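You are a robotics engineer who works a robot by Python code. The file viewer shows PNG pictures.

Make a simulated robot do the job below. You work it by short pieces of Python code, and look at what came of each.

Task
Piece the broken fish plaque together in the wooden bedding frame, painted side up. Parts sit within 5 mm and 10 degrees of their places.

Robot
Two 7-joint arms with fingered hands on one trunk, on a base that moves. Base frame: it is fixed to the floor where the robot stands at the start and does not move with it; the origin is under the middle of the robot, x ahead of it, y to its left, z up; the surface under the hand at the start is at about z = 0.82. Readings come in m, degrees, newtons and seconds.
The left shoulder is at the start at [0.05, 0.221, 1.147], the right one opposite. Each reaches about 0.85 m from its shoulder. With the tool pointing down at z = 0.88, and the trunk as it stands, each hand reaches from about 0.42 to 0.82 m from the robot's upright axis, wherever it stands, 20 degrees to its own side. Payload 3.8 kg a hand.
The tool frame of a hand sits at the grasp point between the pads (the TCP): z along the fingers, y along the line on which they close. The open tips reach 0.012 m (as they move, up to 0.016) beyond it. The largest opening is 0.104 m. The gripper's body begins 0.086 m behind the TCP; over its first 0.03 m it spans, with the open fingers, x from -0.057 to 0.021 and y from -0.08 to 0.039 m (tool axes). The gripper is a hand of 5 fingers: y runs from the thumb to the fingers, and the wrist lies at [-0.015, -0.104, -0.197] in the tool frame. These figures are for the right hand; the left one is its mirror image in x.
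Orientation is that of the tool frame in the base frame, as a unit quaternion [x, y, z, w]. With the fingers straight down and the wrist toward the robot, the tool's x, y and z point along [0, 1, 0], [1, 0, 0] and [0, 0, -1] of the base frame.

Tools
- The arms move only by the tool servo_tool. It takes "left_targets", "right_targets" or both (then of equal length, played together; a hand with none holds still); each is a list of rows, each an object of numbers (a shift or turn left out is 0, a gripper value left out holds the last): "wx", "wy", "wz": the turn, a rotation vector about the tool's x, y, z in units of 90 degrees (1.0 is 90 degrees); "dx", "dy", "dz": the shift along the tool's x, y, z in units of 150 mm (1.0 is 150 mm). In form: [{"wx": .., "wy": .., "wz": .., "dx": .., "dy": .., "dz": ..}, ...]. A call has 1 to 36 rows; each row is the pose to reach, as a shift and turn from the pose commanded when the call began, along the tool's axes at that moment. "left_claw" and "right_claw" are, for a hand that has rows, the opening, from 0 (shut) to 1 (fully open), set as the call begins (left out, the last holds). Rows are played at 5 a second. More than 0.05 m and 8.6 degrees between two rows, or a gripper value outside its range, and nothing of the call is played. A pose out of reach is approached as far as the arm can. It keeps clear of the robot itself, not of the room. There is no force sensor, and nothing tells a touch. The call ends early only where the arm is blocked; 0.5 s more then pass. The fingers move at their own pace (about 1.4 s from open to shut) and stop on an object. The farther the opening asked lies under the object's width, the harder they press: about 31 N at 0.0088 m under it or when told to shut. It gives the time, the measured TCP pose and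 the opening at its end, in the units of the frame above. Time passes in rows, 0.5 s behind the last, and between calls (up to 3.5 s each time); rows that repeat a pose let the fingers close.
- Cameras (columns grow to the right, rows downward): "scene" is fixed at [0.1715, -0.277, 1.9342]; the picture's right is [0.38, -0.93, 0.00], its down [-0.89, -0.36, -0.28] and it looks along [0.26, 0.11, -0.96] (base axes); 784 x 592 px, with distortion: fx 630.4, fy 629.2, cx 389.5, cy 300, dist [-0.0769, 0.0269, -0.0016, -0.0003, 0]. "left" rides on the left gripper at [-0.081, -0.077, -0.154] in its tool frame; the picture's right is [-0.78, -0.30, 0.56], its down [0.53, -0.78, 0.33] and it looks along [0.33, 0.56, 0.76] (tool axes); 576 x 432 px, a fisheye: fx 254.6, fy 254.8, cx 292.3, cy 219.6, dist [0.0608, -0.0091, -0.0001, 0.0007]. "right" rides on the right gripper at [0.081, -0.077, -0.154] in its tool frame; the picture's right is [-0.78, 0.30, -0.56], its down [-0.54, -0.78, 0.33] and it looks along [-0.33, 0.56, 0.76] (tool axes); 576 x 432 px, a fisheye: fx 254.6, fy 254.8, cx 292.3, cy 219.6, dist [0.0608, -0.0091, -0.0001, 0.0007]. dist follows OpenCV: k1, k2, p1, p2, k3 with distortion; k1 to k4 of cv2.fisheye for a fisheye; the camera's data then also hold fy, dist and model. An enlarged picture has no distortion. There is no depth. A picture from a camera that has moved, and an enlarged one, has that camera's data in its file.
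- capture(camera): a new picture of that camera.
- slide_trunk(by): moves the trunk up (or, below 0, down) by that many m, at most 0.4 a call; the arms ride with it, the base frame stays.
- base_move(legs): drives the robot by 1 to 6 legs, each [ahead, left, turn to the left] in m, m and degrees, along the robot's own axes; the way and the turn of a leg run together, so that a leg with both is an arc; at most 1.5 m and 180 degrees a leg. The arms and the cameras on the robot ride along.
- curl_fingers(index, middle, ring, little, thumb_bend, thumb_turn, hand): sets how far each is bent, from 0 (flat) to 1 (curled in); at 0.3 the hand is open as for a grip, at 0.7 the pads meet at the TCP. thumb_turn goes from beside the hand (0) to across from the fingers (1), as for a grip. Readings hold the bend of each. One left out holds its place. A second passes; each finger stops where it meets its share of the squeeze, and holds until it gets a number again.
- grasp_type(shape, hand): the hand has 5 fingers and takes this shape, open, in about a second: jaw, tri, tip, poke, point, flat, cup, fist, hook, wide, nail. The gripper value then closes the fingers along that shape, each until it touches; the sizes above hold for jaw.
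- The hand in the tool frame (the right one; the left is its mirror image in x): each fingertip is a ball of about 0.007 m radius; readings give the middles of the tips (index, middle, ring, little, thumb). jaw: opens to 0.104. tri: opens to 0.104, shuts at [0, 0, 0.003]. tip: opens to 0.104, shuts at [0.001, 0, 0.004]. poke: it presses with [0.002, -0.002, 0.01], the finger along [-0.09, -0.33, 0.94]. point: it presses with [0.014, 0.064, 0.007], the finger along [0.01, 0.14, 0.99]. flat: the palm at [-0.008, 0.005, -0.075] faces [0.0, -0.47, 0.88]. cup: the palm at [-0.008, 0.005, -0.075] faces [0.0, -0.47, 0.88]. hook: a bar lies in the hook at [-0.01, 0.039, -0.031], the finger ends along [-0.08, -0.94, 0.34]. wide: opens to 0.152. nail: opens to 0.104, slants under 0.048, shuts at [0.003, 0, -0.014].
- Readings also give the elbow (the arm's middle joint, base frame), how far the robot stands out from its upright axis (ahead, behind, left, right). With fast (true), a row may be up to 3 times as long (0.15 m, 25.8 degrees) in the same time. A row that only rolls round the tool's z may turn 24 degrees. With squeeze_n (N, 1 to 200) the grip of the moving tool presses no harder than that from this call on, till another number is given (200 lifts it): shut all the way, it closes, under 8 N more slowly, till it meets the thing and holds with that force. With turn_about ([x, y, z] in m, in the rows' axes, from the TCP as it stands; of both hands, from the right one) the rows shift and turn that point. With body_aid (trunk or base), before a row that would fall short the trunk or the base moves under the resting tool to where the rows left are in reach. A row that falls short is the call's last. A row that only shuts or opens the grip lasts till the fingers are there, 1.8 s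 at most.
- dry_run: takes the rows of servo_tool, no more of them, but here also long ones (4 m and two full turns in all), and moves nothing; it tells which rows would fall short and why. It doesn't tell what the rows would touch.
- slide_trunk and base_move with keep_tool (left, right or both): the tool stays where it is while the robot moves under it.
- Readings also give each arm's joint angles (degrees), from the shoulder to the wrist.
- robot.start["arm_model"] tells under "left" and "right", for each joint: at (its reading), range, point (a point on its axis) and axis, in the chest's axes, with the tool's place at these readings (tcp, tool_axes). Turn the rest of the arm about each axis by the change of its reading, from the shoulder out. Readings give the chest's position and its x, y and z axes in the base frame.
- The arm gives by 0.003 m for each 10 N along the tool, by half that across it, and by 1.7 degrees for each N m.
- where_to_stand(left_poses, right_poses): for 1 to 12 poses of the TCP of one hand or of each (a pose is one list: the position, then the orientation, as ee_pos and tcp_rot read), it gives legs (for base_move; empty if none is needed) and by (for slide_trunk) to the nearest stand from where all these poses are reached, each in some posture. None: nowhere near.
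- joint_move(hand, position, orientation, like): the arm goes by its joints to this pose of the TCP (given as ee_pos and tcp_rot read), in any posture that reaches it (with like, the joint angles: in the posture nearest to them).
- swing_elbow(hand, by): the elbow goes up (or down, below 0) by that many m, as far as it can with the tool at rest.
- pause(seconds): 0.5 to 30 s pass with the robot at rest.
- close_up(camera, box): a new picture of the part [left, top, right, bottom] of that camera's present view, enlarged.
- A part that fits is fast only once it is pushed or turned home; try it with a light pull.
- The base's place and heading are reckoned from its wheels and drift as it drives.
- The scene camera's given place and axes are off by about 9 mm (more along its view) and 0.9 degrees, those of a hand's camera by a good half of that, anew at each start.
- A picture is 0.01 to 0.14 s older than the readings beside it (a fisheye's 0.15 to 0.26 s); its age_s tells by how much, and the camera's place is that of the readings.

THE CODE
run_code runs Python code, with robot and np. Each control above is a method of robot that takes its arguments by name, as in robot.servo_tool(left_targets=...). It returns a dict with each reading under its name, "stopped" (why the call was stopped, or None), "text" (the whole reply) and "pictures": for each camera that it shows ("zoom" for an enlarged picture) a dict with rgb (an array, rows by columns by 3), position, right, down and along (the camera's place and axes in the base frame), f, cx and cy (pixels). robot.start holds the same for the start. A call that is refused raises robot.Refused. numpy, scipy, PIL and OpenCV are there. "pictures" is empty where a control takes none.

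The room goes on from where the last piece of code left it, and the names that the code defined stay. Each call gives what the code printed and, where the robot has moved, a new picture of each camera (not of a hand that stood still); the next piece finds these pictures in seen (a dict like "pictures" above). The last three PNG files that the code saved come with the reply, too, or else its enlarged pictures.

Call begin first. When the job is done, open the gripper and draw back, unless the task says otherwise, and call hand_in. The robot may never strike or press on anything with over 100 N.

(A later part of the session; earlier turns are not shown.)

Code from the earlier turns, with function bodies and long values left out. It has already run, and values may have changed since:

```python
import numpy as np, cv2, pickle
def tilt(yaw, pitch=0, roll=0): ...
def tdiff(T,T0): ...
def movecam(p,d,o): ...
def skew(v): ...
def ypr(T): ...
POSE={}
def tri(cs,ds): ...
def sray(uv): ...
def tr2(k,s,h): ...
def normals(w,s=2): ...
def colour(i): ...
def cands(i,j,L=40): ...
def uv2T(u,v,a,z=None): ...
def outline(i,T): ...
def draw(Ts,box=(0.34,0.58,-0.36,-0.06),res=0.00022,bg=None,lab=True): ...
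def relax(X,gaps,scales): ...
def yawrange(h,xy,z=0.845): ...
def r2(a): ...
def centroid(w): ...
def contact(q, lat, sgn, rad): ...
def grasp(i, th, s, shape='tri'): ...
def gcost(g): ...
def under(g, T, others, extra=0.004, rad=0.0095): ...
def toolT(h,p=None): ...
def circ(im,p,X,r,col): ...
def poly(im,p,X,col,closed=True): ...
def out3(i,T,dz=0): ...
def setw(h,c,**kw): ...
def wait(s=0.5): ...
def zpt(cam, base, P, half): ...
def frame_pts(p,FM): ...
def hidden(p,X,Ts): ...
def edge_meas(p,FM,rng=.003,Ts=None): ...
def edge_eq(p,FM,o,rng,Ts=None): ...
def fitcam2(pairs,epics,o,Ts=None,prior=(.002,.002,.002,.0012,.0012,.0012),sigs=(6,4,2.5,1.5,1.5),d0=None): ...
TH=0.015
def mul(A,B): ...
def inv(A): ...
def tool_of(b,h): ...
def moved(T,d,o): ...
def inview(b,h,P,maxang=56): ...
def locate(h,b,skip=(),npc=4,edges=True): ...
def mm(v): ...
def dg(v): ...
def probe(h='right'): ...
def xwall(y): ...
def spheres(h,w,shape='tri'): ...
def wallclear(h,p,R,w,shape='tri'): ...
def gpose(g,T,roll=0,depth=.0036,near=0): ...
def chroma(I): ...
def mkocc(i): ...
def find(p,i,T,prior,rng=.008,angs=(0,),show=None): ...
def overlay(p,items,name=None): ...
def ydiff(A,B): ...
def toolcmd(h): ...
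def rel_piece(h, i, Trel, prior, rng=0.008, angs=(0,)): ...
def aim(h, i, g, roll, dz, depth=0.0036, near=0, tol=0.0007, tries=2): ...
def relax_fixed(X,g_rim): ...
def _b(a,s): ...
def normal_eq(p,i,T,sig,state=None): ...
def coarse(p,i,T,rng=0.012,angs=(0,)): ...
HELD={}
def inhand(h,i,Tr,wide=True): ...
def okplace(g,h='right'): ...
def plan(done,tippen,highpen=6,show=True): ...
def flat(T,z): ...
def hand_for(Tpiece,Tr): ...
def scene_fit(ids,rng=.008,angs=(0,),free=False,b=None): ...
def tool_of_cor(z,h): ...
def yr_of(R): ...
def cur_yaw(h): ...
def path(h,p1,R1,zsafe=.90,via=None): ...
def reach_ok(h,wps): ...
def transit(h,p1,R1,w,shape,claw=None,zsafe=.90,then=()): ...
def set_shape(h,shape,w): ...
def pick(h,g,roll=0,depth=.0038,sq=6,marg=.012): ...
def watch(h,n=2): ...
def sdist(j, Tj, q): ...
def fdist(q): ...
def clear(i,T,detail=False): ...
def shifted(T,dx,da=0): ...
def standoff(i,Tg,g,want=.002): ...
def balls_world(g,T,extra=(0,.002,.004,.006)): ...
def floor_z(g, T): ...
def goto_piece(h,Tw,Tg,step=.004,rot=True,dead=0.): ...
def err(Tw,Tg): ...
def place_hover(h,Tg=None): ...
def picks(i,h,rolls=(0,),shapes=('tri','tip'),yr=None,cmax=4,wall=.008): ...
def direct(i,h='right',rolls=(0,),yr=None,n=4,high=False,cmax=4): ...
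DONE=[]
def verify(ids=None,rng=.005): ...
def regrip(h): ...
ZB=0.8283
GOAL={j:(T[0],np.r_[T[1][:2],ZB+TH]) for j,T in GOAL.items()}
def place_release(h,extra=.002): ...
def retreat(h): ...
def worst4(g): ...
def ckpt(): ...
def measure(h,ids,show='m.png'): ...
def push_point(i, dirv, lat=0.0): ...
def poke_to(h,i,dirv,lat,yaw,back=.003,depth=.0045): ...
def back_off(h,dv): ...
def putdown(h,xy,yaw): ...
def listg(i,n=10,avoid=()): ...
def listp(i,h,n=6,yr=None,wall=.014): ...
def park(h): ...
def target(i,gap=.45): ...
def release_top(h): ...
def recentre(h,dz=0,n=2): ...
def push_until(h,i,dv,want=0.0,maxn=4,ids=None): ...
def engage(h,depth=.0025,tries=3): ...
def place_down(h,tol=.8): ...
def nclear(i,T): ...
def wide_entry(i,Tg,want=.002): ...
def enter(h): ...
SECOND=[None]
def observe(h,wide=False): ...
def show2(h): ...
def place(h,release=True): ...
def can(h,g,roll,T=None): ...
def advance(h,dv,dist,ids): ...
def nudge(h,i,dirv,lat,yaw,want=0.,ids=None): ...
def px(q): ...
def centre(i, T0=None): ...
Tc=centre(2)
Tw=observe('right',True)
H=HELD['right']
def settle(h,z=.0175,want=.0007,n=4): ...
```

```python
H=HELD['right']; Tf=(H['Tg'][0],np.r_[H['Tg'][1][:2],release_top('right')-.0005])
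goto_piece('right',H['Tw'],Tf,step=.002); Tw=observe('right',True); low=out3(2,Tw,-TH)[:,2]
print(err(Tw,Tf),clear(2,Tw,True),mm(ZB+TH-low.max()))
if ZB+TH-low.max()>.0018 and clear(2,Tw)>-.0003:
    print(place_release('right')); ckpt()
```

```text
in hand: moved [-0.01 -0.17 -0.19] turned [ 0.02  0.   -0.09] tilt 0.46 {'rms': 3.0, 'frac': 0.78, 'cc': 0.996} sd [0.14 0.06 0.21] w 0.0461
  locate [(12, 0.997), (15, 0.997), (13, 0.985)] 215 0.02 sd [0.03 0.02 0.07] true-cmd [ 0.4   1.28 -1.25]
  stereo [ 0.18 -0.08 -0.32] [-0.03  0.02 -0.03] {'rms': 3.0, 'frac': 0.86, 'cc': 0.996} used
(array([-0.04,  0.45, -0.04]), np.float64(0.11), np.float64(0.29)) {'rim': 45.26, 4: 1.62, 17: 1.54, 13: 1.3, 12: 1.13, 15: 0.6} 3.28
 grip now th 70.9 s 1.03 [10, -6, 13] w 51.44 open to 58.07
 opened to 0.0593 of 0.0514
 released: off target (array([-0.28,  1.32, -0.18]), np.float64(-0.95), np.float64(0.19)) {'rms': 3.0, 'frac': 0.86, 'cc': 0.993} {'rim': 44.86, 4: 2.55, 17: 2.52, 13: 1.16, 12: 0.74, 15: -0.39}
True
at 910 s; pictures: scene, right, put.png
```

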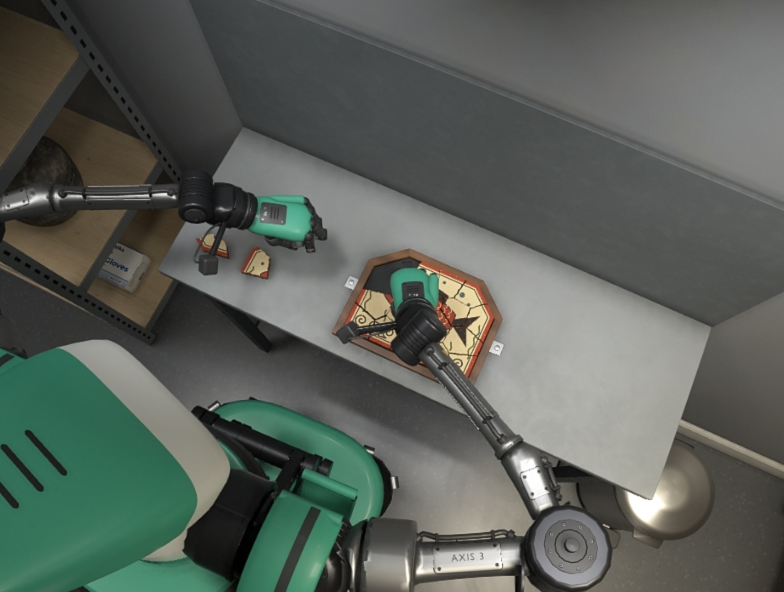

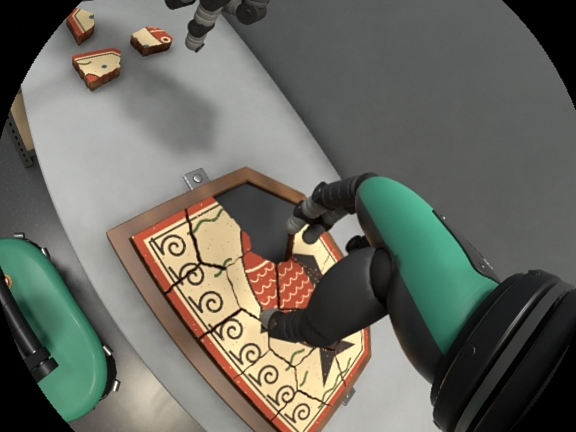

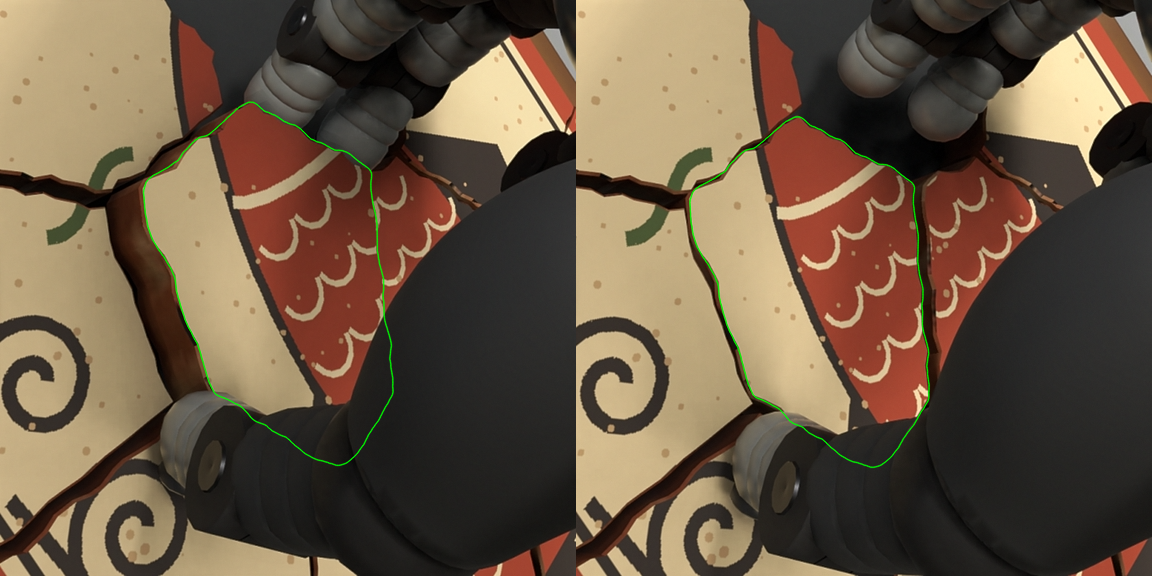

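```python
SECOND[0]=None
park('right'); park('left')
r=verify([2,15,12,13,4,17,9,16,8,7,5]); ckpt()
for j in (8,7,5):
    print(j,'goal',GOAL[j][1],round(ypr(GOAL[j])[0]),clear(j,GOAL[j],True)); listg(j,10,())
```

```text
scene 2 moved [-0.05  0.07] 0.01 off goal [-0.44  1.6 ] -0.69 0.998 0.95
  scene 15 moved [-0.04  0.09] 0.07 off goal [1.04 0.29] 0.87 0.999 0.98
  scene 12 moved [-0. -0.] -0.0 off goal [-0.37 -0.02] 0.16 0.999 0.99
  scene 13 moved [-0.03 -0.01] 0.02 off goal [ 0.18 -1.12] -0.0 0.999 0.98
  scene 4 moved [0. 0.] 0.0 off goal [-0.2   0.13] -0.25 0.998 0.97
  scene 17 moved [ 0. -0.] 0.0 off goal [ 0.1  -0.16] 0.72 0.998 0.98
  scene 9 moved [0. 0.] -0.0 off goal [-0.31  0.6 ] -0.11 0.999 0.99
  scene 16 moved [-0.  0.] 0.0 off goal [ 0.15 -0.49] -0.1 0.999 0.98
  scene 8 moved [-0.  0.] -0.0 off goal  0.79 0.999 0.98
  scene 7 moved [0.01 0.13] 0.0 off goal  147.34 0.999 0.98
  scene 5 moved [0. 0.] -0.0 off goal  170.26 0.999 0.97
8 goal [ 0.4878 -0.1154  0.8433] -1 {'rim': 0.19, 15: -0.4}
   tip th 276 s 1 c 0.8 [7, 10] w4 9 w 44 place yaw -85 hit [5]
   tri th 96 s -2 c 0.8 [-10, -7, -10] w4 6 w 44 place yaw 95 hit [5]
   tip th 96 s -1 c 0.9 [-8, -6] w4 11 w 44 place yaw 95 hit [5]
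   tip th 16 s 3 c 1.3 [3, 1] w4 20 w 56 place yaw 15 hit [7, 15]
   tri th 280 s -3 c 1.4 [8, 12, 12] w4 15 w 46 place yaw -81 hit [5]
   tip th 196 s -3 c 1.5 [-1, -3] w4 21 w 56 place yaw -165 hit [7, 15]
   tip th 172 s 1 c 1.7 [14, 9] w4 19 w 50 place yaw 171 hit [7, 15]
   tip th 320 s 0 c 1.7 [2, 0] w4 25 w 59 place yaw -41 hit [5, 7, 15]
   tri th 352 s -3 c 1.8 [-13, -2, -10] w4 12 w 48 place yaw -9 hit [7, 15]
   tri th 192 s -5 c 1.8 [-7, -2, -1] w4 21 w 54 place yaw -169 hit [7, 15]
7 goal [ 0.5302 -0.1445  0.8433] -147 {'rim': 0.31, 16: 1.31}
   tip th 0 s -2 c 0.3 [-2, -5] w4 7 w 33 place yaw -148 hit [5]
   tip th 180 s 2 c 0.4 [6, 2] w4 10 w 33 place yaw 32 hit [5]
   tri th 180 s 2 c 0.5 [4, 3, 2] w4 10 w 33 place yaw 32 hit [5]
   tri th 356 s 1 c 0.8 [-1, -11, -7] w4 10 w 34 place yaw -152 hit [5, 16]
   tip th 196 s -5 c 1.9 [-9, -2] w4 18 w 36 place yaw 48 hit [5, 16]
   tip th 16 s 5 c 2.0 [2, 12] w4 20 w 36 place yaw -132 hit [5, 16]
   tri th 196 s -5 c 2.2 [-14, -9, -2] w4 18 w 36 place yaw 48 hit [5, 16]
   tri th 12 s 0 c 2.5 [15, -14, 7] w4 8 w 34 place yaw -136 hit [5, 16]
   tip th 308 s -1 c 2.6 [9, -17] w4 24 w 47 place yaw 160 hit [5, 8]
   tip th 128 s 0 c 2.8 [18, -12] w4 26 w 47 place yaw -20 hit [5, 8]
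5 goal [ 0.4897 -0.1604  0.8433] -170 {'rim': 29.28, 16: 1.4, 4: 0.74, 15: 0.27, 2: 0.59}
   tri th 16 s 0 c 0.3 [1, 5, 3] w4 6 w 47 place yaw -154 hit [2, 4, 7]
   tip th 196 s 1 c 0.3 [-3, -5] w4 7 w 48 place yaw 26 hit [2, 7]
   tip th 16 s 0 c 0.3 [6, 3] w4 9 w 48 place yaw -154 hit [2, 7]
   tri th 192 s 0 c 0.4 [-2, -3, -3] w4 9 w 48 place yaw 22 hit [2, 7]
   tip th 108 s 1 c 0.7 [8, 10] w4 11 w 41 place yaw -62 hit [8, 16]
   tip th 88 s -3 c 0.8 [-1, -7] w4 12 w 44 place yaw -82 hit [4, 8, 16]
   tip th 272 s 4 c 0.9 [4, 0] w4 12 w 44 place yaw 102 hit [4, 8, 16]
   tip th 288 s 0 c 0.9 [-10, -6] w4 12 w 42 place yaw 118 hit [8, 16]
   tri th 272 s 4 c 1.0 [1, 8, 0] w4 12 w 43 place yaw 102 hit [4, 8, 15, 16]
   tip th 340 s 0 c 1.2 [-1, -1] w4 21 w 56 place yaw 170 hit [2, 7, 15, 16]
at 916 s; pictures: scene, right, left, 3661_zoom.png, 3662_zoom.png, 3663_zoom.png
```

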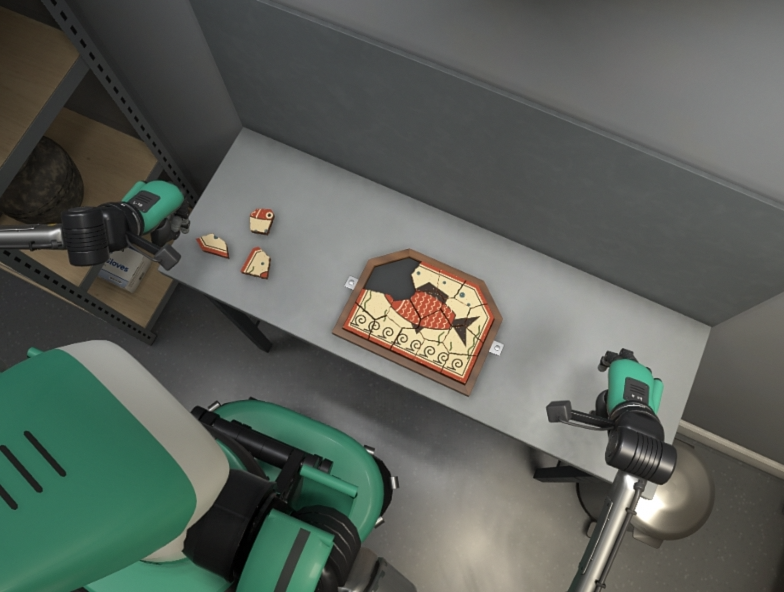

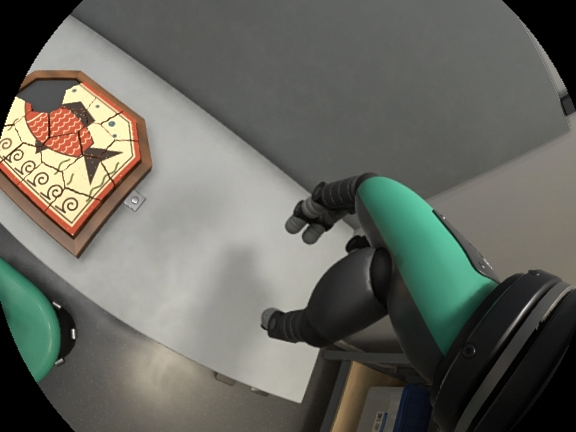

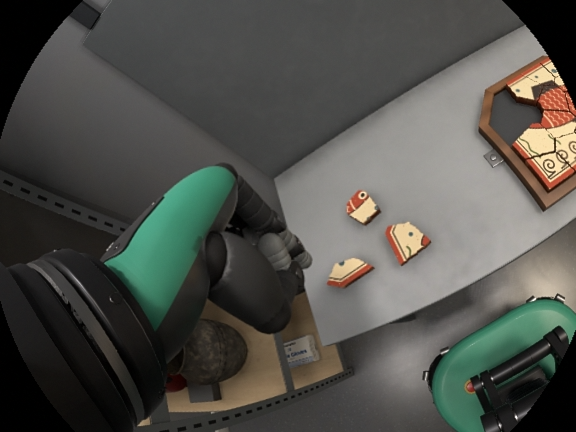

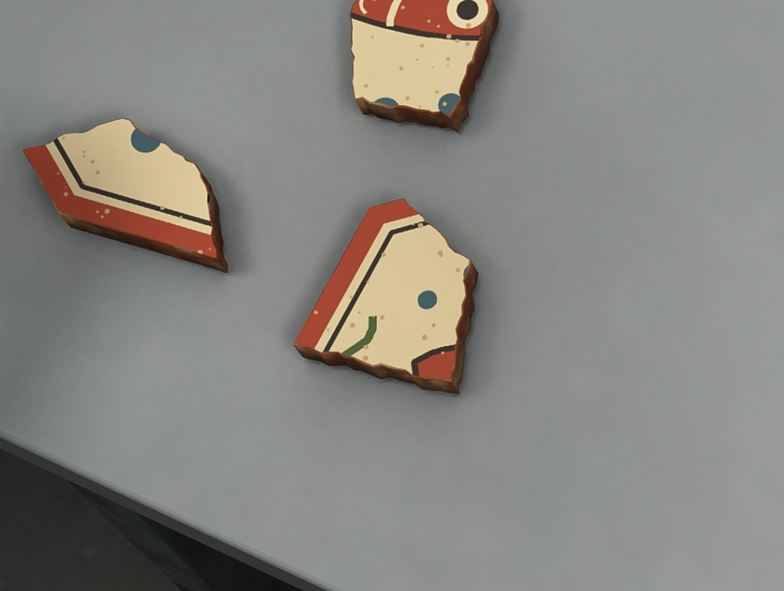

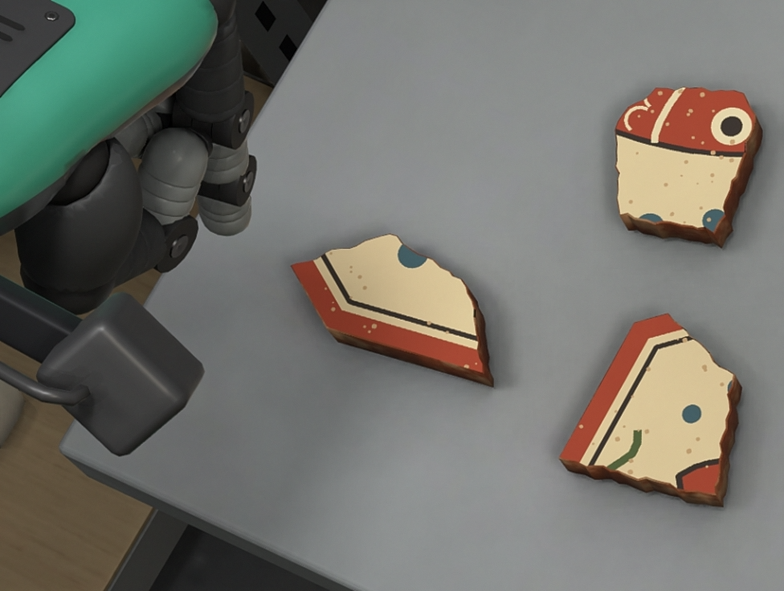

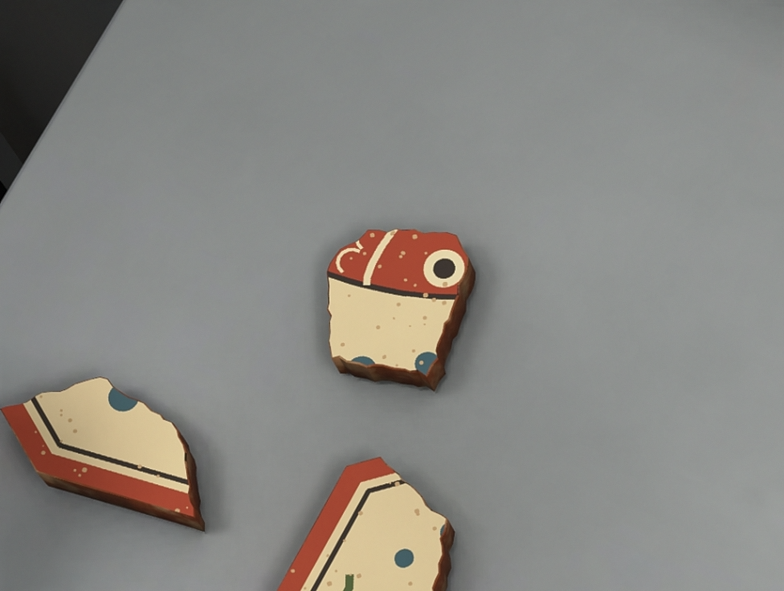

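```python
for j,dvv in ((15,(-1,0)),(15,(-1,.15)),(2,(-.5,-.87)),(2,(-.3,-.95)),(2,(-.7,-.7))):
    print(j,dvv,[(round(l*1e3),round(push_point(j,dvv,l)[2]),round(float(min(sdist(k,POSE[k],push_point(j,dvv,l)[0][None])[0] for k in DONE if k!=j))*1e3,1)) for l in np.arange(-.012,.0121,.003)])
print(clear(15,POSE[15],True),clear(2,POSE[2],True),clear(4,POSE[4],True),clear(16,POSE[16],True))
```

```text
15 (-1, 0) [(-12, -4, 43.6), (-9, -6, 40.8), (-6, -19, 38.1), (-3, -13, 35.6), (0, -4, 32.9), (3, -6, 30.3), (6, 0, 27.7), (9, -21, 25.2), (12, -17, 23.4)]
15 (-1, 0.15) [(-12, -12, 40.0), (-9, -27, 37.2), (-6, -16, 34.6), (-3, -10, 31.8), (0, -15, 29.2), (3, -5, 26.6), (6, -32, 24.3), (9, -20, 22.3), (12, -13, 20.3)]
2 (-0.5, -0.87) [(-12, -26, -6.5), (-9, -29, -6.5), (-6, -28, -6.5), (-3, -14, -5.5), (0, 0, -2.5), (3, 18, 0.5), (6, 35, 3.5), (9, 30, 6.6), (12, 28, 9.9)]
2 (-0.3, -0.95) [(-12, -21, -6.9), (-9, -15, -6.6), (-6, -5, -6.5), (-3, -19, -6.5), (0, -16, -6.5), (3, -10, -6.4), (6, 3, -4.6), (9, 17, -1.6), (12, 38, 1.7)]
2 (-0.7, -0.7) [(-12, -27, -4.8), (-9, -11, -1.7), (-6, 6, 1.3), (-3, 21, 4.0), (0, 16, 6.7), (3, 15, 9.7), (6, 25, 12.7), (9, 14, 15.8), (12, 9, 14.7)]
{'rim': -0.08, 12: 1.72, 9: 1.79, 2: -0.36} {'rim': 44.81, 4: 2.64, 17: 2.58, 13: 1.15, 12: 0.66, 15: -0.36} {'rim': 43.0, 16: 1.02, 10: 1.67, 17: 1.07, 6: 1.06, 2: 2.62} {'rim': 0.37, 10: -0.47, 4: 1.02}
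at 916 s; pictures: none, as the robot has not moved
```

```python
nudge('left',15,(-1,0),0.0,-45,want=.0003)
```

```text
push 15 normal off by -3.6
 tips [[-0.0026, -0.0009, 0.0039], [0.0089, -0.0041, -0.0458], [0.0247, -0.0066, -0.0553], [0.0373, -0.0079, -0.0626], [-0.0066, -0.0028, -0.0413]]
  seen 15 moved [ 0.13 -0.07] -0.06 off goal [1.17 0.22] 0.81 0.998 {'rim': 0.0, 12: 1.77, 9: 1.96, 2: -0.4}
 true-cmd [-1.09  0.65 -2.64]
  seen 15 moved [-0.08  0.05] 0.0 off goal [1.09 0.27] 0.82 0.997 {'rim': -0.04, 12: 1.75, 9: 1.87, 2: -0.37}
  seen 15 moved [ 0.02 -0.07] -0.0 off goal [1.11 0.2 ] 0.81 0.997 {'rim': 0.02, 12: 1.72, 9: 1.91, 2: -0.43}
  seen 15 moved [-0.6   0.07] 0.02 off goal [0.52 0.27] 0.84 0.997 {'rim': -0.02, 12: 1.31, 9: 1.34, 2: -0.42}
  seen 15 moved [-1.08 -0.01] -0.38 off goal [-0.57  0.26] 0.46 0.997 {'rim': 0.13, 12: 0.58, 9: 0.52, 2: -0.51}
at 929 s; pictures: scene, left, m.png
```

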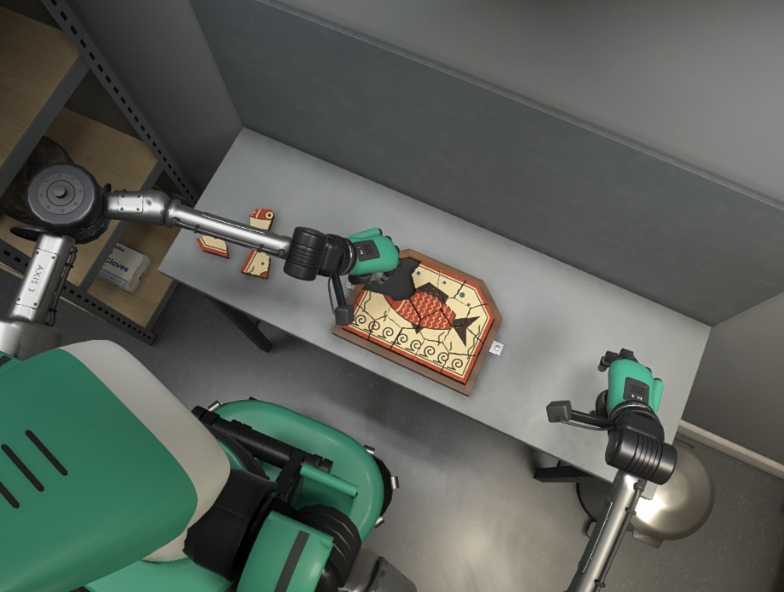

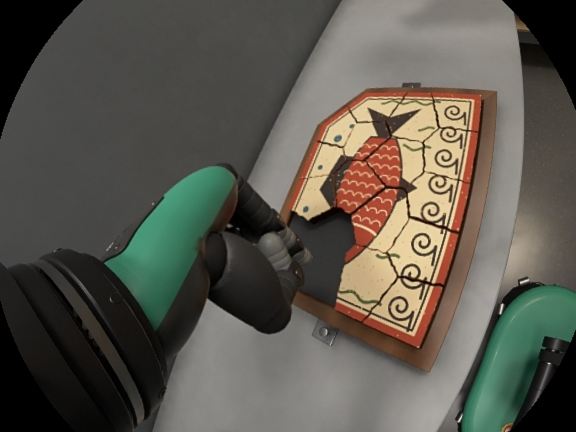

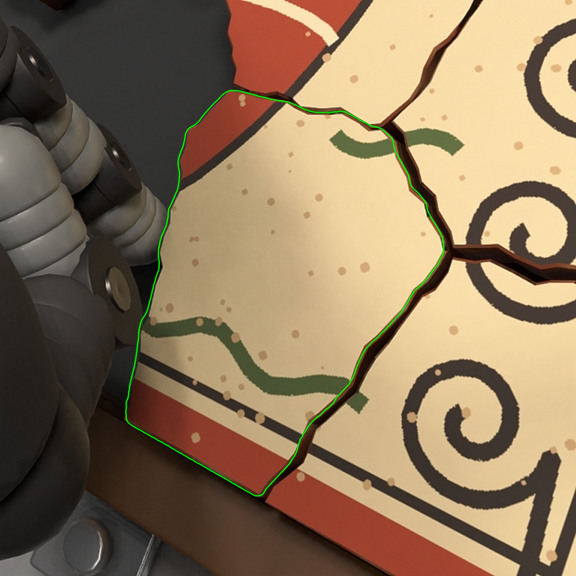

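```python
measure('left',[2,15],show=None)
dvv=(-.78,-.62)
print([(round(l*1e3),round(push_point(2,dvv,l)[2]),round(float(min(sdist(k,POSE[k],push_point(2,dvv,l)[0][None])[0] for k in DONE if k!=2))*1e3,1)) for l in np.arange(-.004,.0061,.001)])
dv=poke_to('left',2,dvv,.001,-20); advance('left',dv,.003,[2])
print(clear(5,GOAL[5],True))
```

```text
seen 2 moved [ 0.06 -0.08] -0.02 off goal [-0.39  1.53] -0.71 0.996 {'rim': 44.87, 4: 2.53, 17: 2.51, 13: 1.19, 12: 0.75, 15: -0.45}
  seen 15 moved [0.03 0.07] 0.02 off goal [-0.54  0.33] 0.48 0.997 {'rim': 0.05, 12: 0.65, 9: 0.53, 2: -0.38}
[(-4, 9, 8.2), (-3, 10, 9.1), (-2, 7, 10.0), (-1, 7, 10.9), (0, 8, 11.9), (1, 12, 12.8), (2, 17, 13.8), (3, 18, 14.7), (4, 23, 15.7), (5, 9, 16.6), (6, 6, 16.8)]
push 2 normal off by 12.3
 tips [[-0.003, 0.0012, 0.003], [0.0089, -0.0041, -0.0458], [0.0247, -0.0066, -0.0553], [0.0373, -0.0079, -0.0626], [-0.0066, -0.0028, -0.0413]]
  seen 2 moved [-0.05  0.05] 0.01 off goal [-0.44  1.58] -0.7 0.996 {'rim': 44.81, 4: 2.61, 17: 2.56, 13: 1.15, 12: 0.68, 15: -0.42}
 true-cmd [-1.25  0.1   0.29]
  seen 2 moved [ 0.01 -0.01] 0.01 off goal [-0.43  1.56] -0.69 0.996 {'rim': 44.83, 4: 2.59, 17: 2.54, 13: 1.16, 12: 0.69, 15: -0.4}
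{'rim': 29.28, 16: 1.4, 4: 0.74, 15: 1.69, 2: 0.61}
at 936 s; pictures: scene, left, m.png
```

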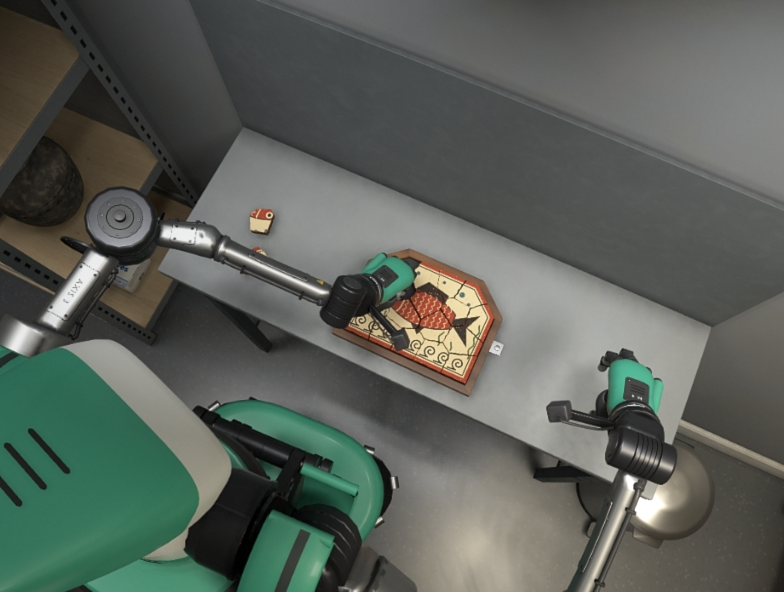

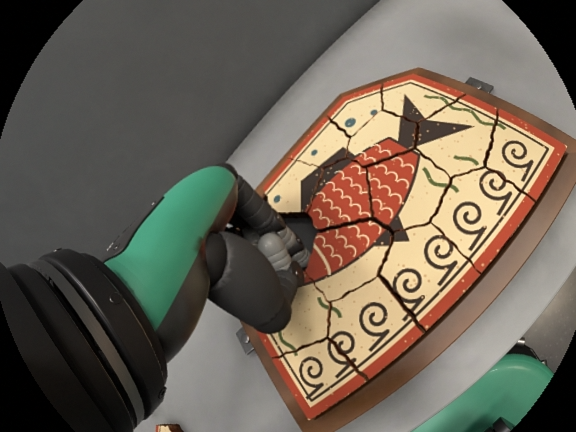

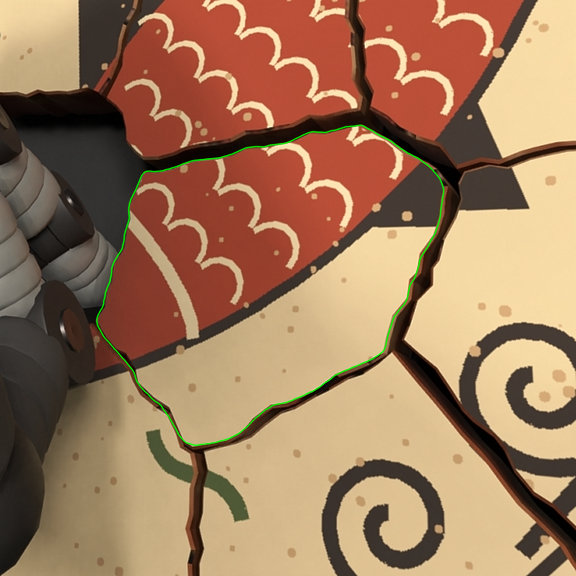

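```python
for k_ in range(5):
    advance('left',dv,.0009,[2]); c_=clear(5,GOAL[5],True); print(c_)
    if c_[2]>1.45: break
back_off('left',dv); measure('left',[2,4,15]); ckpt(); print(clear(5,GOAL[5],True),clear(8,GOAL[8],True))
```

```text
seen 2 moved [-0.04 -0.  ] -0.01 off goal [-0.47  1.56] -0.7 0.996 {'rim': 44.79, 4: 2.62, 17: 2.54, 13: 1.12, 12: 0.66, 15: -0.4}
{'rim': 29.28, 16: 1.4, 4: 0.74, 15: 1.69, 2: 0.64}
  seen 2 moved [-0.36 -0.3 ] 0.2 off goal [-0.83  1.26] -0.5 0.996 {'rim': 44.47, 4: 2.62, 17: 2.24, 13: 0.7, 12: 0.47, 15: -0.12}
{'rim': 29.28, 16: 1.4, 4: 0.74, 15: 1.69, 2: 1.06}
  seen 2 moved [-0.45 -0.59] 0.62 off goal [-1.27  0.67] 0.12 0.996 {'rim': 44.12, 4: 2.31, 17: 1.62, 13: 0.23, 12: 0.24, 15: 0.64}
{'rim': 29.28, 16: 1.4, 4: 0.74, 15: 1.69, 2: 1.65}
  seen 2 moved [ 0.06 -0.04] -0.03 off goal [-1.22  0.63] 0.08 0.997 {'rim': 44.18, 4: 2.25, 17: 1.59, 13: 0.28, 12: 0.32, 15: 0.69}
  seen 4 moved [ 0.01 -0.02] -0.04 off goal [-0.19  0.11] -0.29 0.997 {'rim': 43.0, 16: 1.04, 10: 1.66, 17: 1.05, 6: 1.04, 2: 2.28}
  seen 15 moved [ 0.01 -0.06] -0.01 off goal [-0.53  0.27] 0.48 0.998 {'rim': 0.12, 12: 0.61, 9: 0.55, 2: 0.63}
{'rim': 29.28, 16: 1.4, 4: 0.74, 15: 1.64, 2: 1.65} {'rim': 0.19, 15: 1.31}
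at 943 s; pictures: scene, left, m.png
```

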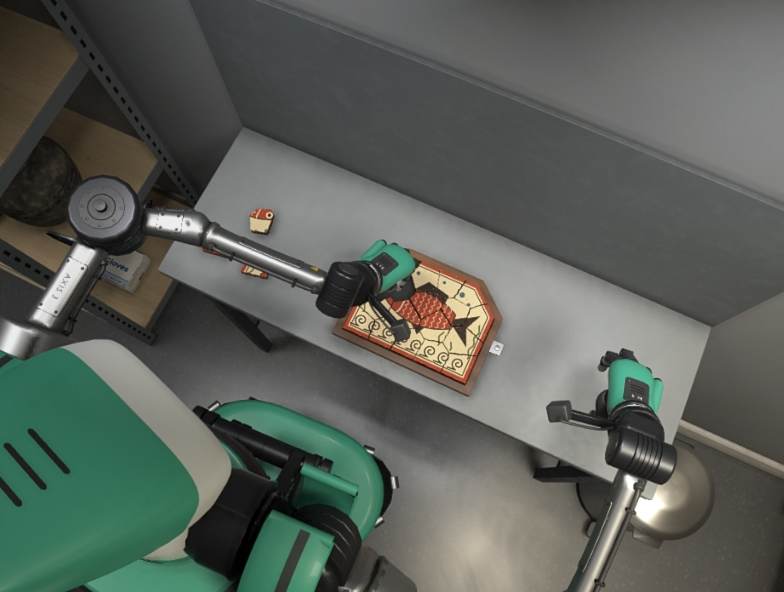

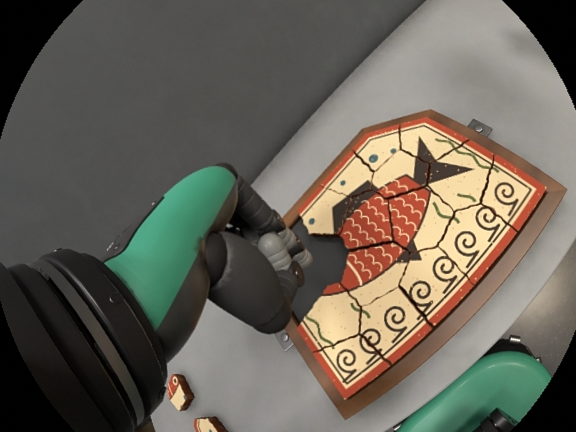

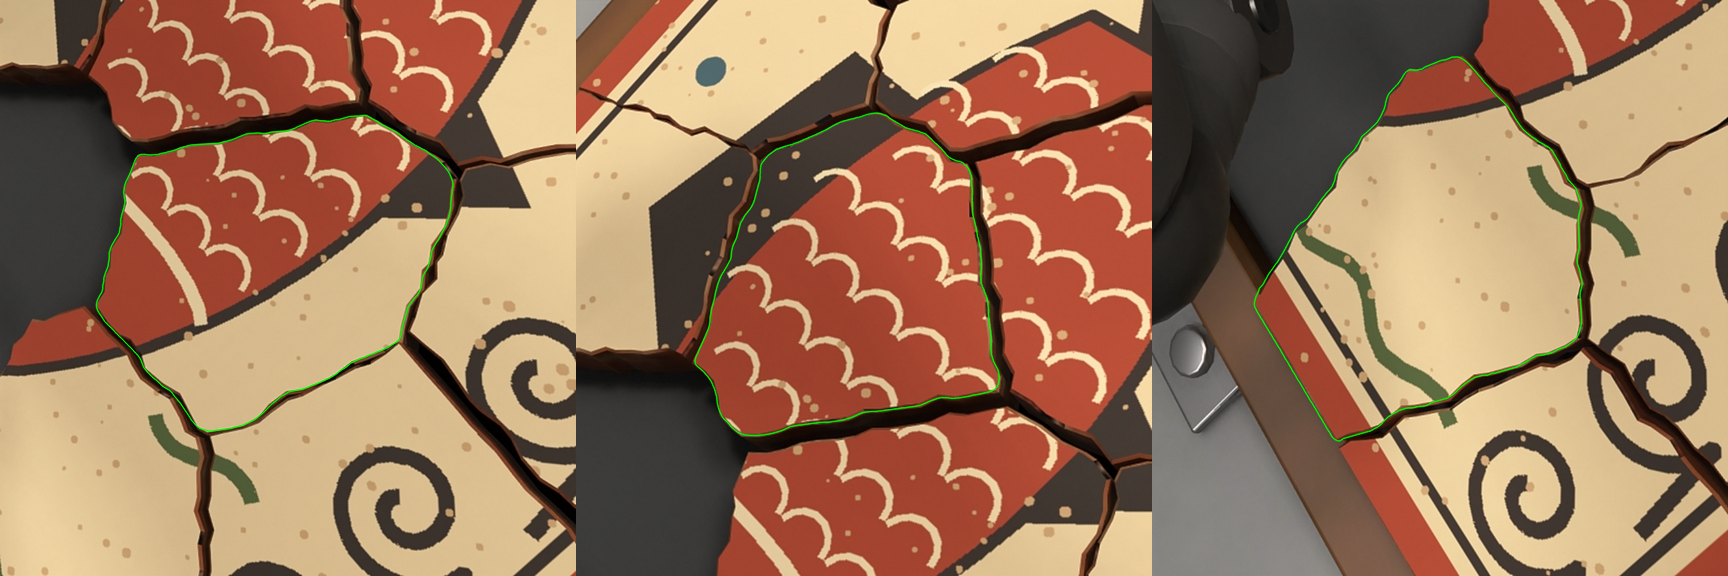

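```python
g8=grasp(8,276,.001,'tip')
print(can('left',g8,0),can('left',g8,0,GOAL[8]),floor_z(g8,GOAL[8]))
pick('left',g8,0,depth=.0038,sq=5); regrip('left')
```

```text
True True (np.float64(0.8354), 'rim')
pick 8 tip yaw -84 roll 0 wall 187.59
 aim dz 0.02 err [-0.82 -0.29  0.16] yaw err -0.14 {'rms': 3.6, 'frac': 0.73, 'cc': 0.993}
 aim dz 0 err [-0.93  0.93  0.53] yaw err -0.12 {'rms': 5.2, 'frac': 0.65, 'cc': 0.995}
 aim dz 0 err [-0.43 -0.02  0.34] yaw err -0.11 {'rms': 5.1, 'frac': 0.65, 'cc': 0.996}
 in hand: moved [ 0.02 -0.89  0.75] turned [-0.25  0.04  0.04] tilt 0.26 {'rms': 4.3, 'frac': 0.63, 'cc': 0.992} sd [0.28 0.31 0.7 ] w 0.0392
 grip now th -84.0 s 0.97 [7, 10] w 44.42 open to 46.18
at 956 s; pictures: scene, left, pick.png
```

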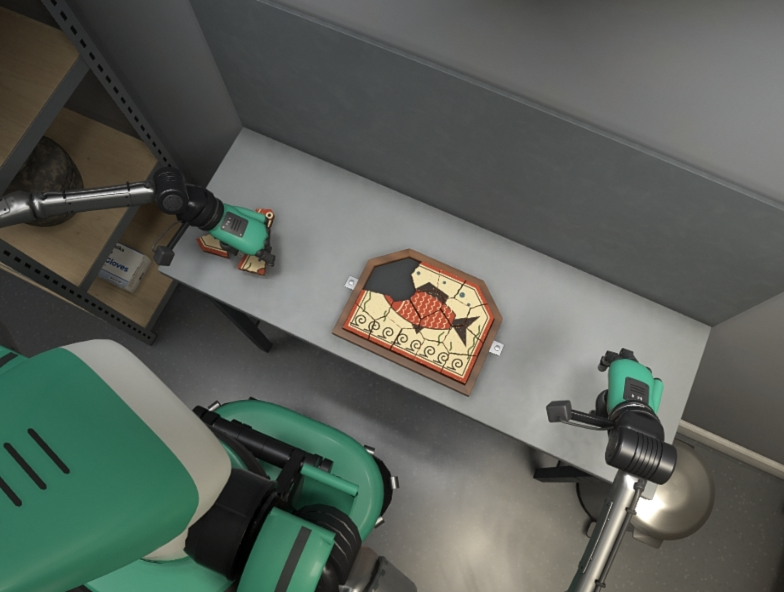

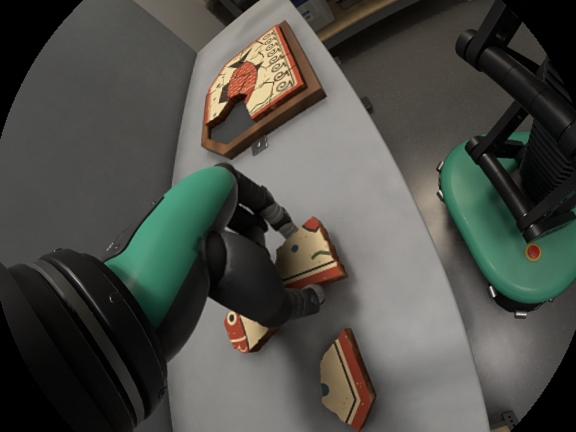

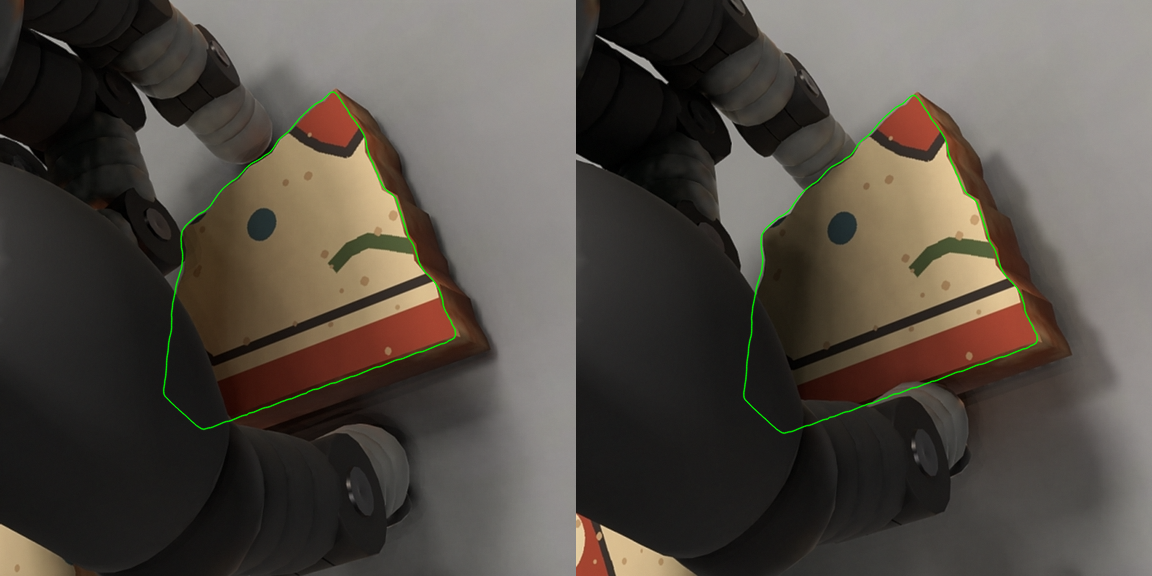

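```python
place('left',release=False)
```

```text
grip now th -84.0 s 0.97 [7, 10] w 44.42 open to 46.18
target [-0.02 -0.21  0.  ] 0.24 {'rim': 0.49, 15: 1.31} standoff [ 0.39 -1.45] {'rim': 1.17, 15: 1.17} fingers over rim 835.4
 in hand: moved [-0.08  0.08  0.17] turned [0.21 0.37 0.02] tilt 0.42 {'rms': 4.2, 'frac': 0.68, 'cc': 0.984} sd [0.19 0.21 0.48] w 0.0391
  locate [(15, 0.996), (2, 0.991), (9, 0.998)] 252 0.02 sd [0.02 0.03 0.09] true-cmd [-0.24  2.24  0.14]
 hover err (array([-0.31,  2.16, -0.04]), np.float64(-0.17), np.float64(0.19)) {'rim': -0.29, 15: 1.47}
 in hand: moved [-0.   -0.03 -0.05] turned [ 0.05 -0.01  0.  ] tilt 0.3 {'rms': 4.1, 'frac': 0.68, 'cc': 0.983} sd [0.16 0.17 0.39] w 0.0391
  locate [(15, 0.998), (2, 0.995), (9, 0.998)] 267 0.02 sd [0.02 0.03 0.08] true-cmd [-0.61  1.02  0.23]
 hover err (array([-0.37, -1.19,  0.15]), np.float64(0.26), np.float64(0.24)) {'rim': 2.19, 15: 0.43}
 in hand: moved [-0.03 -0.04 -0.1 ] turned [ 0.08  0.09 -0.03] tilt 0.22 {'rms': 4.2, 'frac': 0.68, 'cc': 0.983} sd [0.17 0.18 0.4 ] w 0.0391
  locate [(15, 0.996), (2, 0.993), (9, 0.998)] 256 0.02 sd [0.02 0.03 0.09] true-cmd [-0.55  2.07 -0.08]
 hover err (array([ 0.03,  1.09, -0.22]), np.float64(-0.19), np.float64(0.33)) {'rim': 0.48, 15: 1.61}
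 hover not settled
 entry [1. 0.] {'rim': -0.21, 15: 2.29}
 in hand: moved [-0.01  0.02  0.03] turned [ 0.01 -0.01  0.02] tilt 0.56 {'rms': 4.1, 'frac': 0.68, 'cc': 0.98} sd [0.16 0.17 0.39] w 0.0391
  locate [(15, 0.998), (2, 0.99), (9, 0.998)] 261 0.03 sd [0.02 0.03 0.09] true-cmd [-0.81  1.23 -0.35]
 entry err (array([-0.29, -1.94, -0.06]), np.float64(0.24), np.float64(0.69)) {'rim': 1.21, 15: 1.31}
 in hand: moved [0.02 0.02 0.04] turned [-0.05 -0.02  0.  ] tilt 0.11 {'rms': 4.1, 'frac': 0.68, 'cc': 0.983} sd [0.18 0.2  0.45] w 0.0391
  locate [(15, 0.998), (2, 0.995), (9, 0.998)] 241 0.03 sd [0.02 0.03 0.08] true-cmd [-1.21  0.63 -0.28]
 engage err (array([-0.39, -0.63,  0.03]), np.float64(0.23), np.float64(0.29)) {'rim': 0.48, 15: 1.67} bottom below neighbours by 2.84 3.12
 in hand: moved [-0.02 -0.03 -0.07] turned [ 0.04  0.06 -0.02] tilt 0.46 {'rms': 4.2, 'frac': 0.68, 'cc': 0.982} sd [0.17 0.18 0.4 ] w 0.0391
  locate [(15, 0.997), (2, 0.995), (9, 0.998)] 242 0.02 sd [0.02 0.03 0.08] true-cmd [-1.28  0.99 -0.12]
 back err (array([-0.1 ,  0.39,  0.25]), np.float64(-0.26), np.float64(0.33)) {'rim': 1.01, 15: 1.26}
 release gap 4.74
 in hand: moved [-0.01 -0.01 -0.01] turned [-0.    0.05 -0.01] tilt 0.34 {'rms': 4.3, 'frac': 0.68, 'cc': 0.981} sd [0.2  0.21 0.47] w 0.0391
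  locate [(15, 0.997), (2, 0.995), (9, 0.994)] 248 0.02 sd [0.02 0.04 0.08] true-cmd [-1.38  0.79 -0.04]
 down err (array([-0.11, -0.18,  0.07]), np.float64(0.08), np.float64(0.35)) {'rim': 1.36, 15: 1.02}
 in hand: moved [-0.    0.02  0.02] turned [-0.01 -0.02 -0.  ] tilt 0.13 {'rms': 4.2, 'frac': 0.68, 'cc': 0.983} sd [0.16 0.18 0.4 ] w 0.0391
  locate [(15, 0.997), (2, 0.994), (9, 0.998)] 248 0.02 sd [0.02 0.04 0.08] true-cmd [-0.48  0.37 -0.25]
 home err (array([ 0.9 , -0.45, -0.24]), np.float64(0.09), np.float64(0.27)) {'rim': 0.15, 15: 2.02}
 in hand: moved [-0.01  0.01  0.02] turned [-0.01 -0.   -0.01] tilt 0.14 {'rms': 4.1, 'frac': 0.68, 'cc': 0.984} sd [0.16 0.17 0.4 ] w 0.0391
  locate [(15, 0.998), (2, 0.994), (9, 0.998)] 242 0.03 sd [0.02 0.03 0.08] true-cmd [-0.71  0.37  0.2 ]
 home err (array([-0.24, -0.01,  0.44]), np.float64(0.05), np.float64(0.39)) {'rim': 0.5, 15: 1.09}
at 971 s; pictures: scene, left, a.png
```

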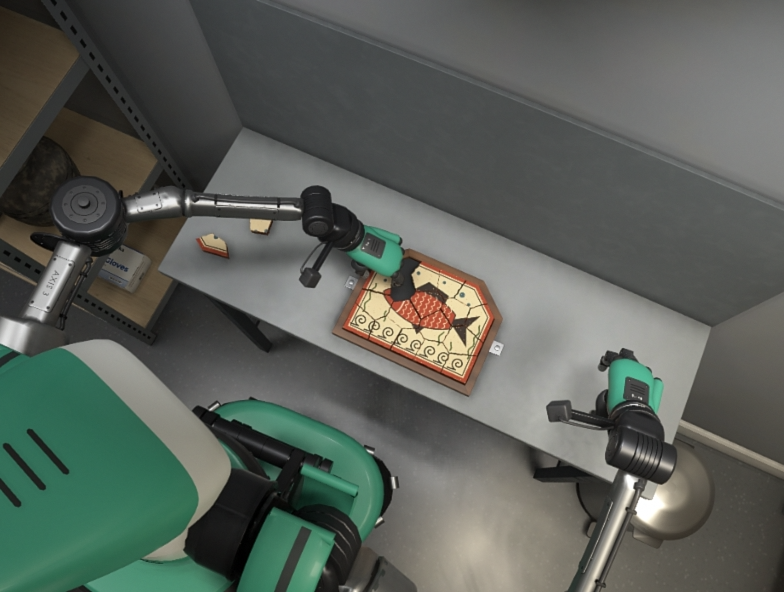

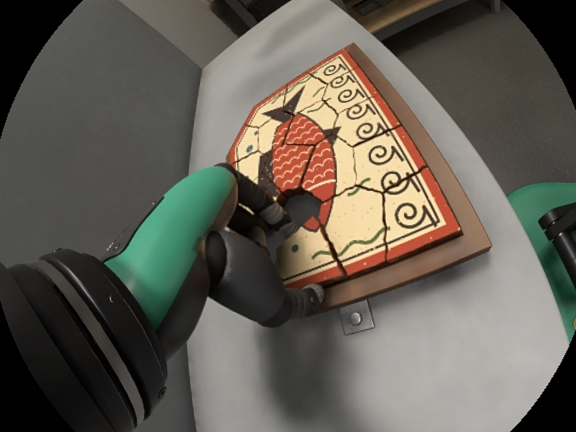

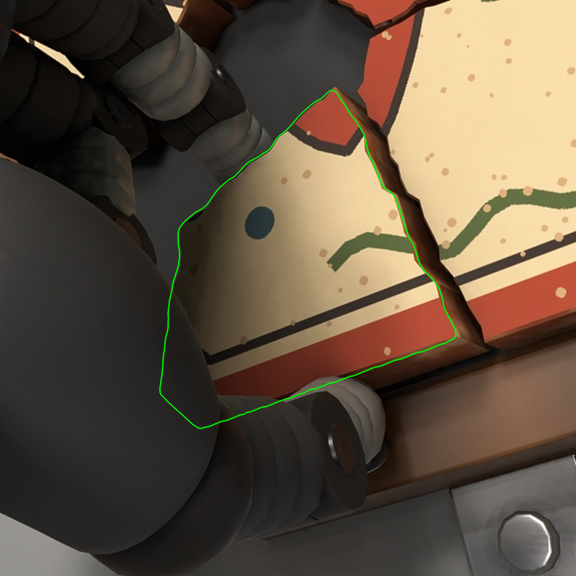

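```python
ok=place_release('left'); ckpt(); print(ok)
if ok: measure('left',[8,15]); ckpt()
print(clear(7,GOAL[7],True),clear(5,GOAL[5],True))
print('7 picks'); listp(7,'left'); print('5 picks'); listp(5,'left')
direct(7,'left',n=6); direct(7,'right',n=6)
```

```text
grip now th -84.0 s 1.1 [8, 11] w 44.38 open to 46.13
 opened to 0.0475 of 0.0444
 released: off target (array([-0.79, -0.07, -0.65]), np.float64(-1.04), np.float64(0.71)) {'rms': 4.2, 'frac': 0.72, 'cc': 0.985} {'rim': 0.21, 15: 0.19}
True
  seen 8 moved [-0.19  0.31] 0.16 off goal [-1.    0.03] -0.63 0.994 {'rim': -0.03, 15: 0.25}
  seen 15 moved [0.04 0.01] 0.0 off goal [-0.49  0.27] 0.48 0.998 {'rim': 0.11, 12: 0.64, 9: 0.59, 2: 0.65, 8: 0.24}
{'rim': 0.31, 16: 1.31, 8: 1.59} {'rim': 29.28, 16: 1.4, 4: 0.74, 15: 1.61, 2: 1.65, 8: 0.99}
7 picks
   left 7 tip th 0 s -2 c 0.3 [-2, -5] w4 7 w 33 roll 0 yaw 0 wall 204 hit [5]
   left 7 tri th 356 s 1 c 0.8 [-1, -11, -7] w4 10 w 34 roll 0 yaw -4 wall 204 hit [5, 16]
   left 7 tip th 16 s 5 c 2.0 [2, 12] w4 20 w 36 roll 0 yaw 16 wall 203 hit [5, 16]
   left 7 tri th 12 s 0 c 2.5 [15, -14, 7] w4 8 w 34 roll 0 yaw 12 wall 201 hit [5, 16]
   left 7 tip th 308 s -1 c 2.6 [9, -17] w4 24 w 47 roll 0 yaw -52 wall 186 hit [5, 8]
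5 picks
   left 5 tri th 16 s 0 c 0.3 [1, 5, 3] w4 6 w 47 roll 0 yaw 16 wall 115 hit [2, 4, 7]
   left 5 tip th 16 s 0 c 0.3 [6, 3] w4 9 w 48 roll 0 yaw 16 wall 118 hit [2, 7]
   left 5 tip th 88 s -3 c 0.8 [-1, -7] w4 12 w 44 roll 0 yaw 88 wall 57 hit [4, 8, 16]
   left 5 tip th 272 s 4 c 0.9 [4, 0] w4 12 w 44 roll 0 yaw -88 wall 100 hit [4, 8, 16]
   left 5 tip th 288 s 0 c 0.9 [-10, -6] w4 12 w 42 roll 0 yaw -72 wall 104 hit [8, 16]
   left 5 tri th 272 s 4 c 1.0 [1, 8, 0] w4 12 w 43 roll 0 yaw -88 wall 100 hit [4, 8, 15, 16]
at 975 s; pictures: scene, left, put.png, m.png
```

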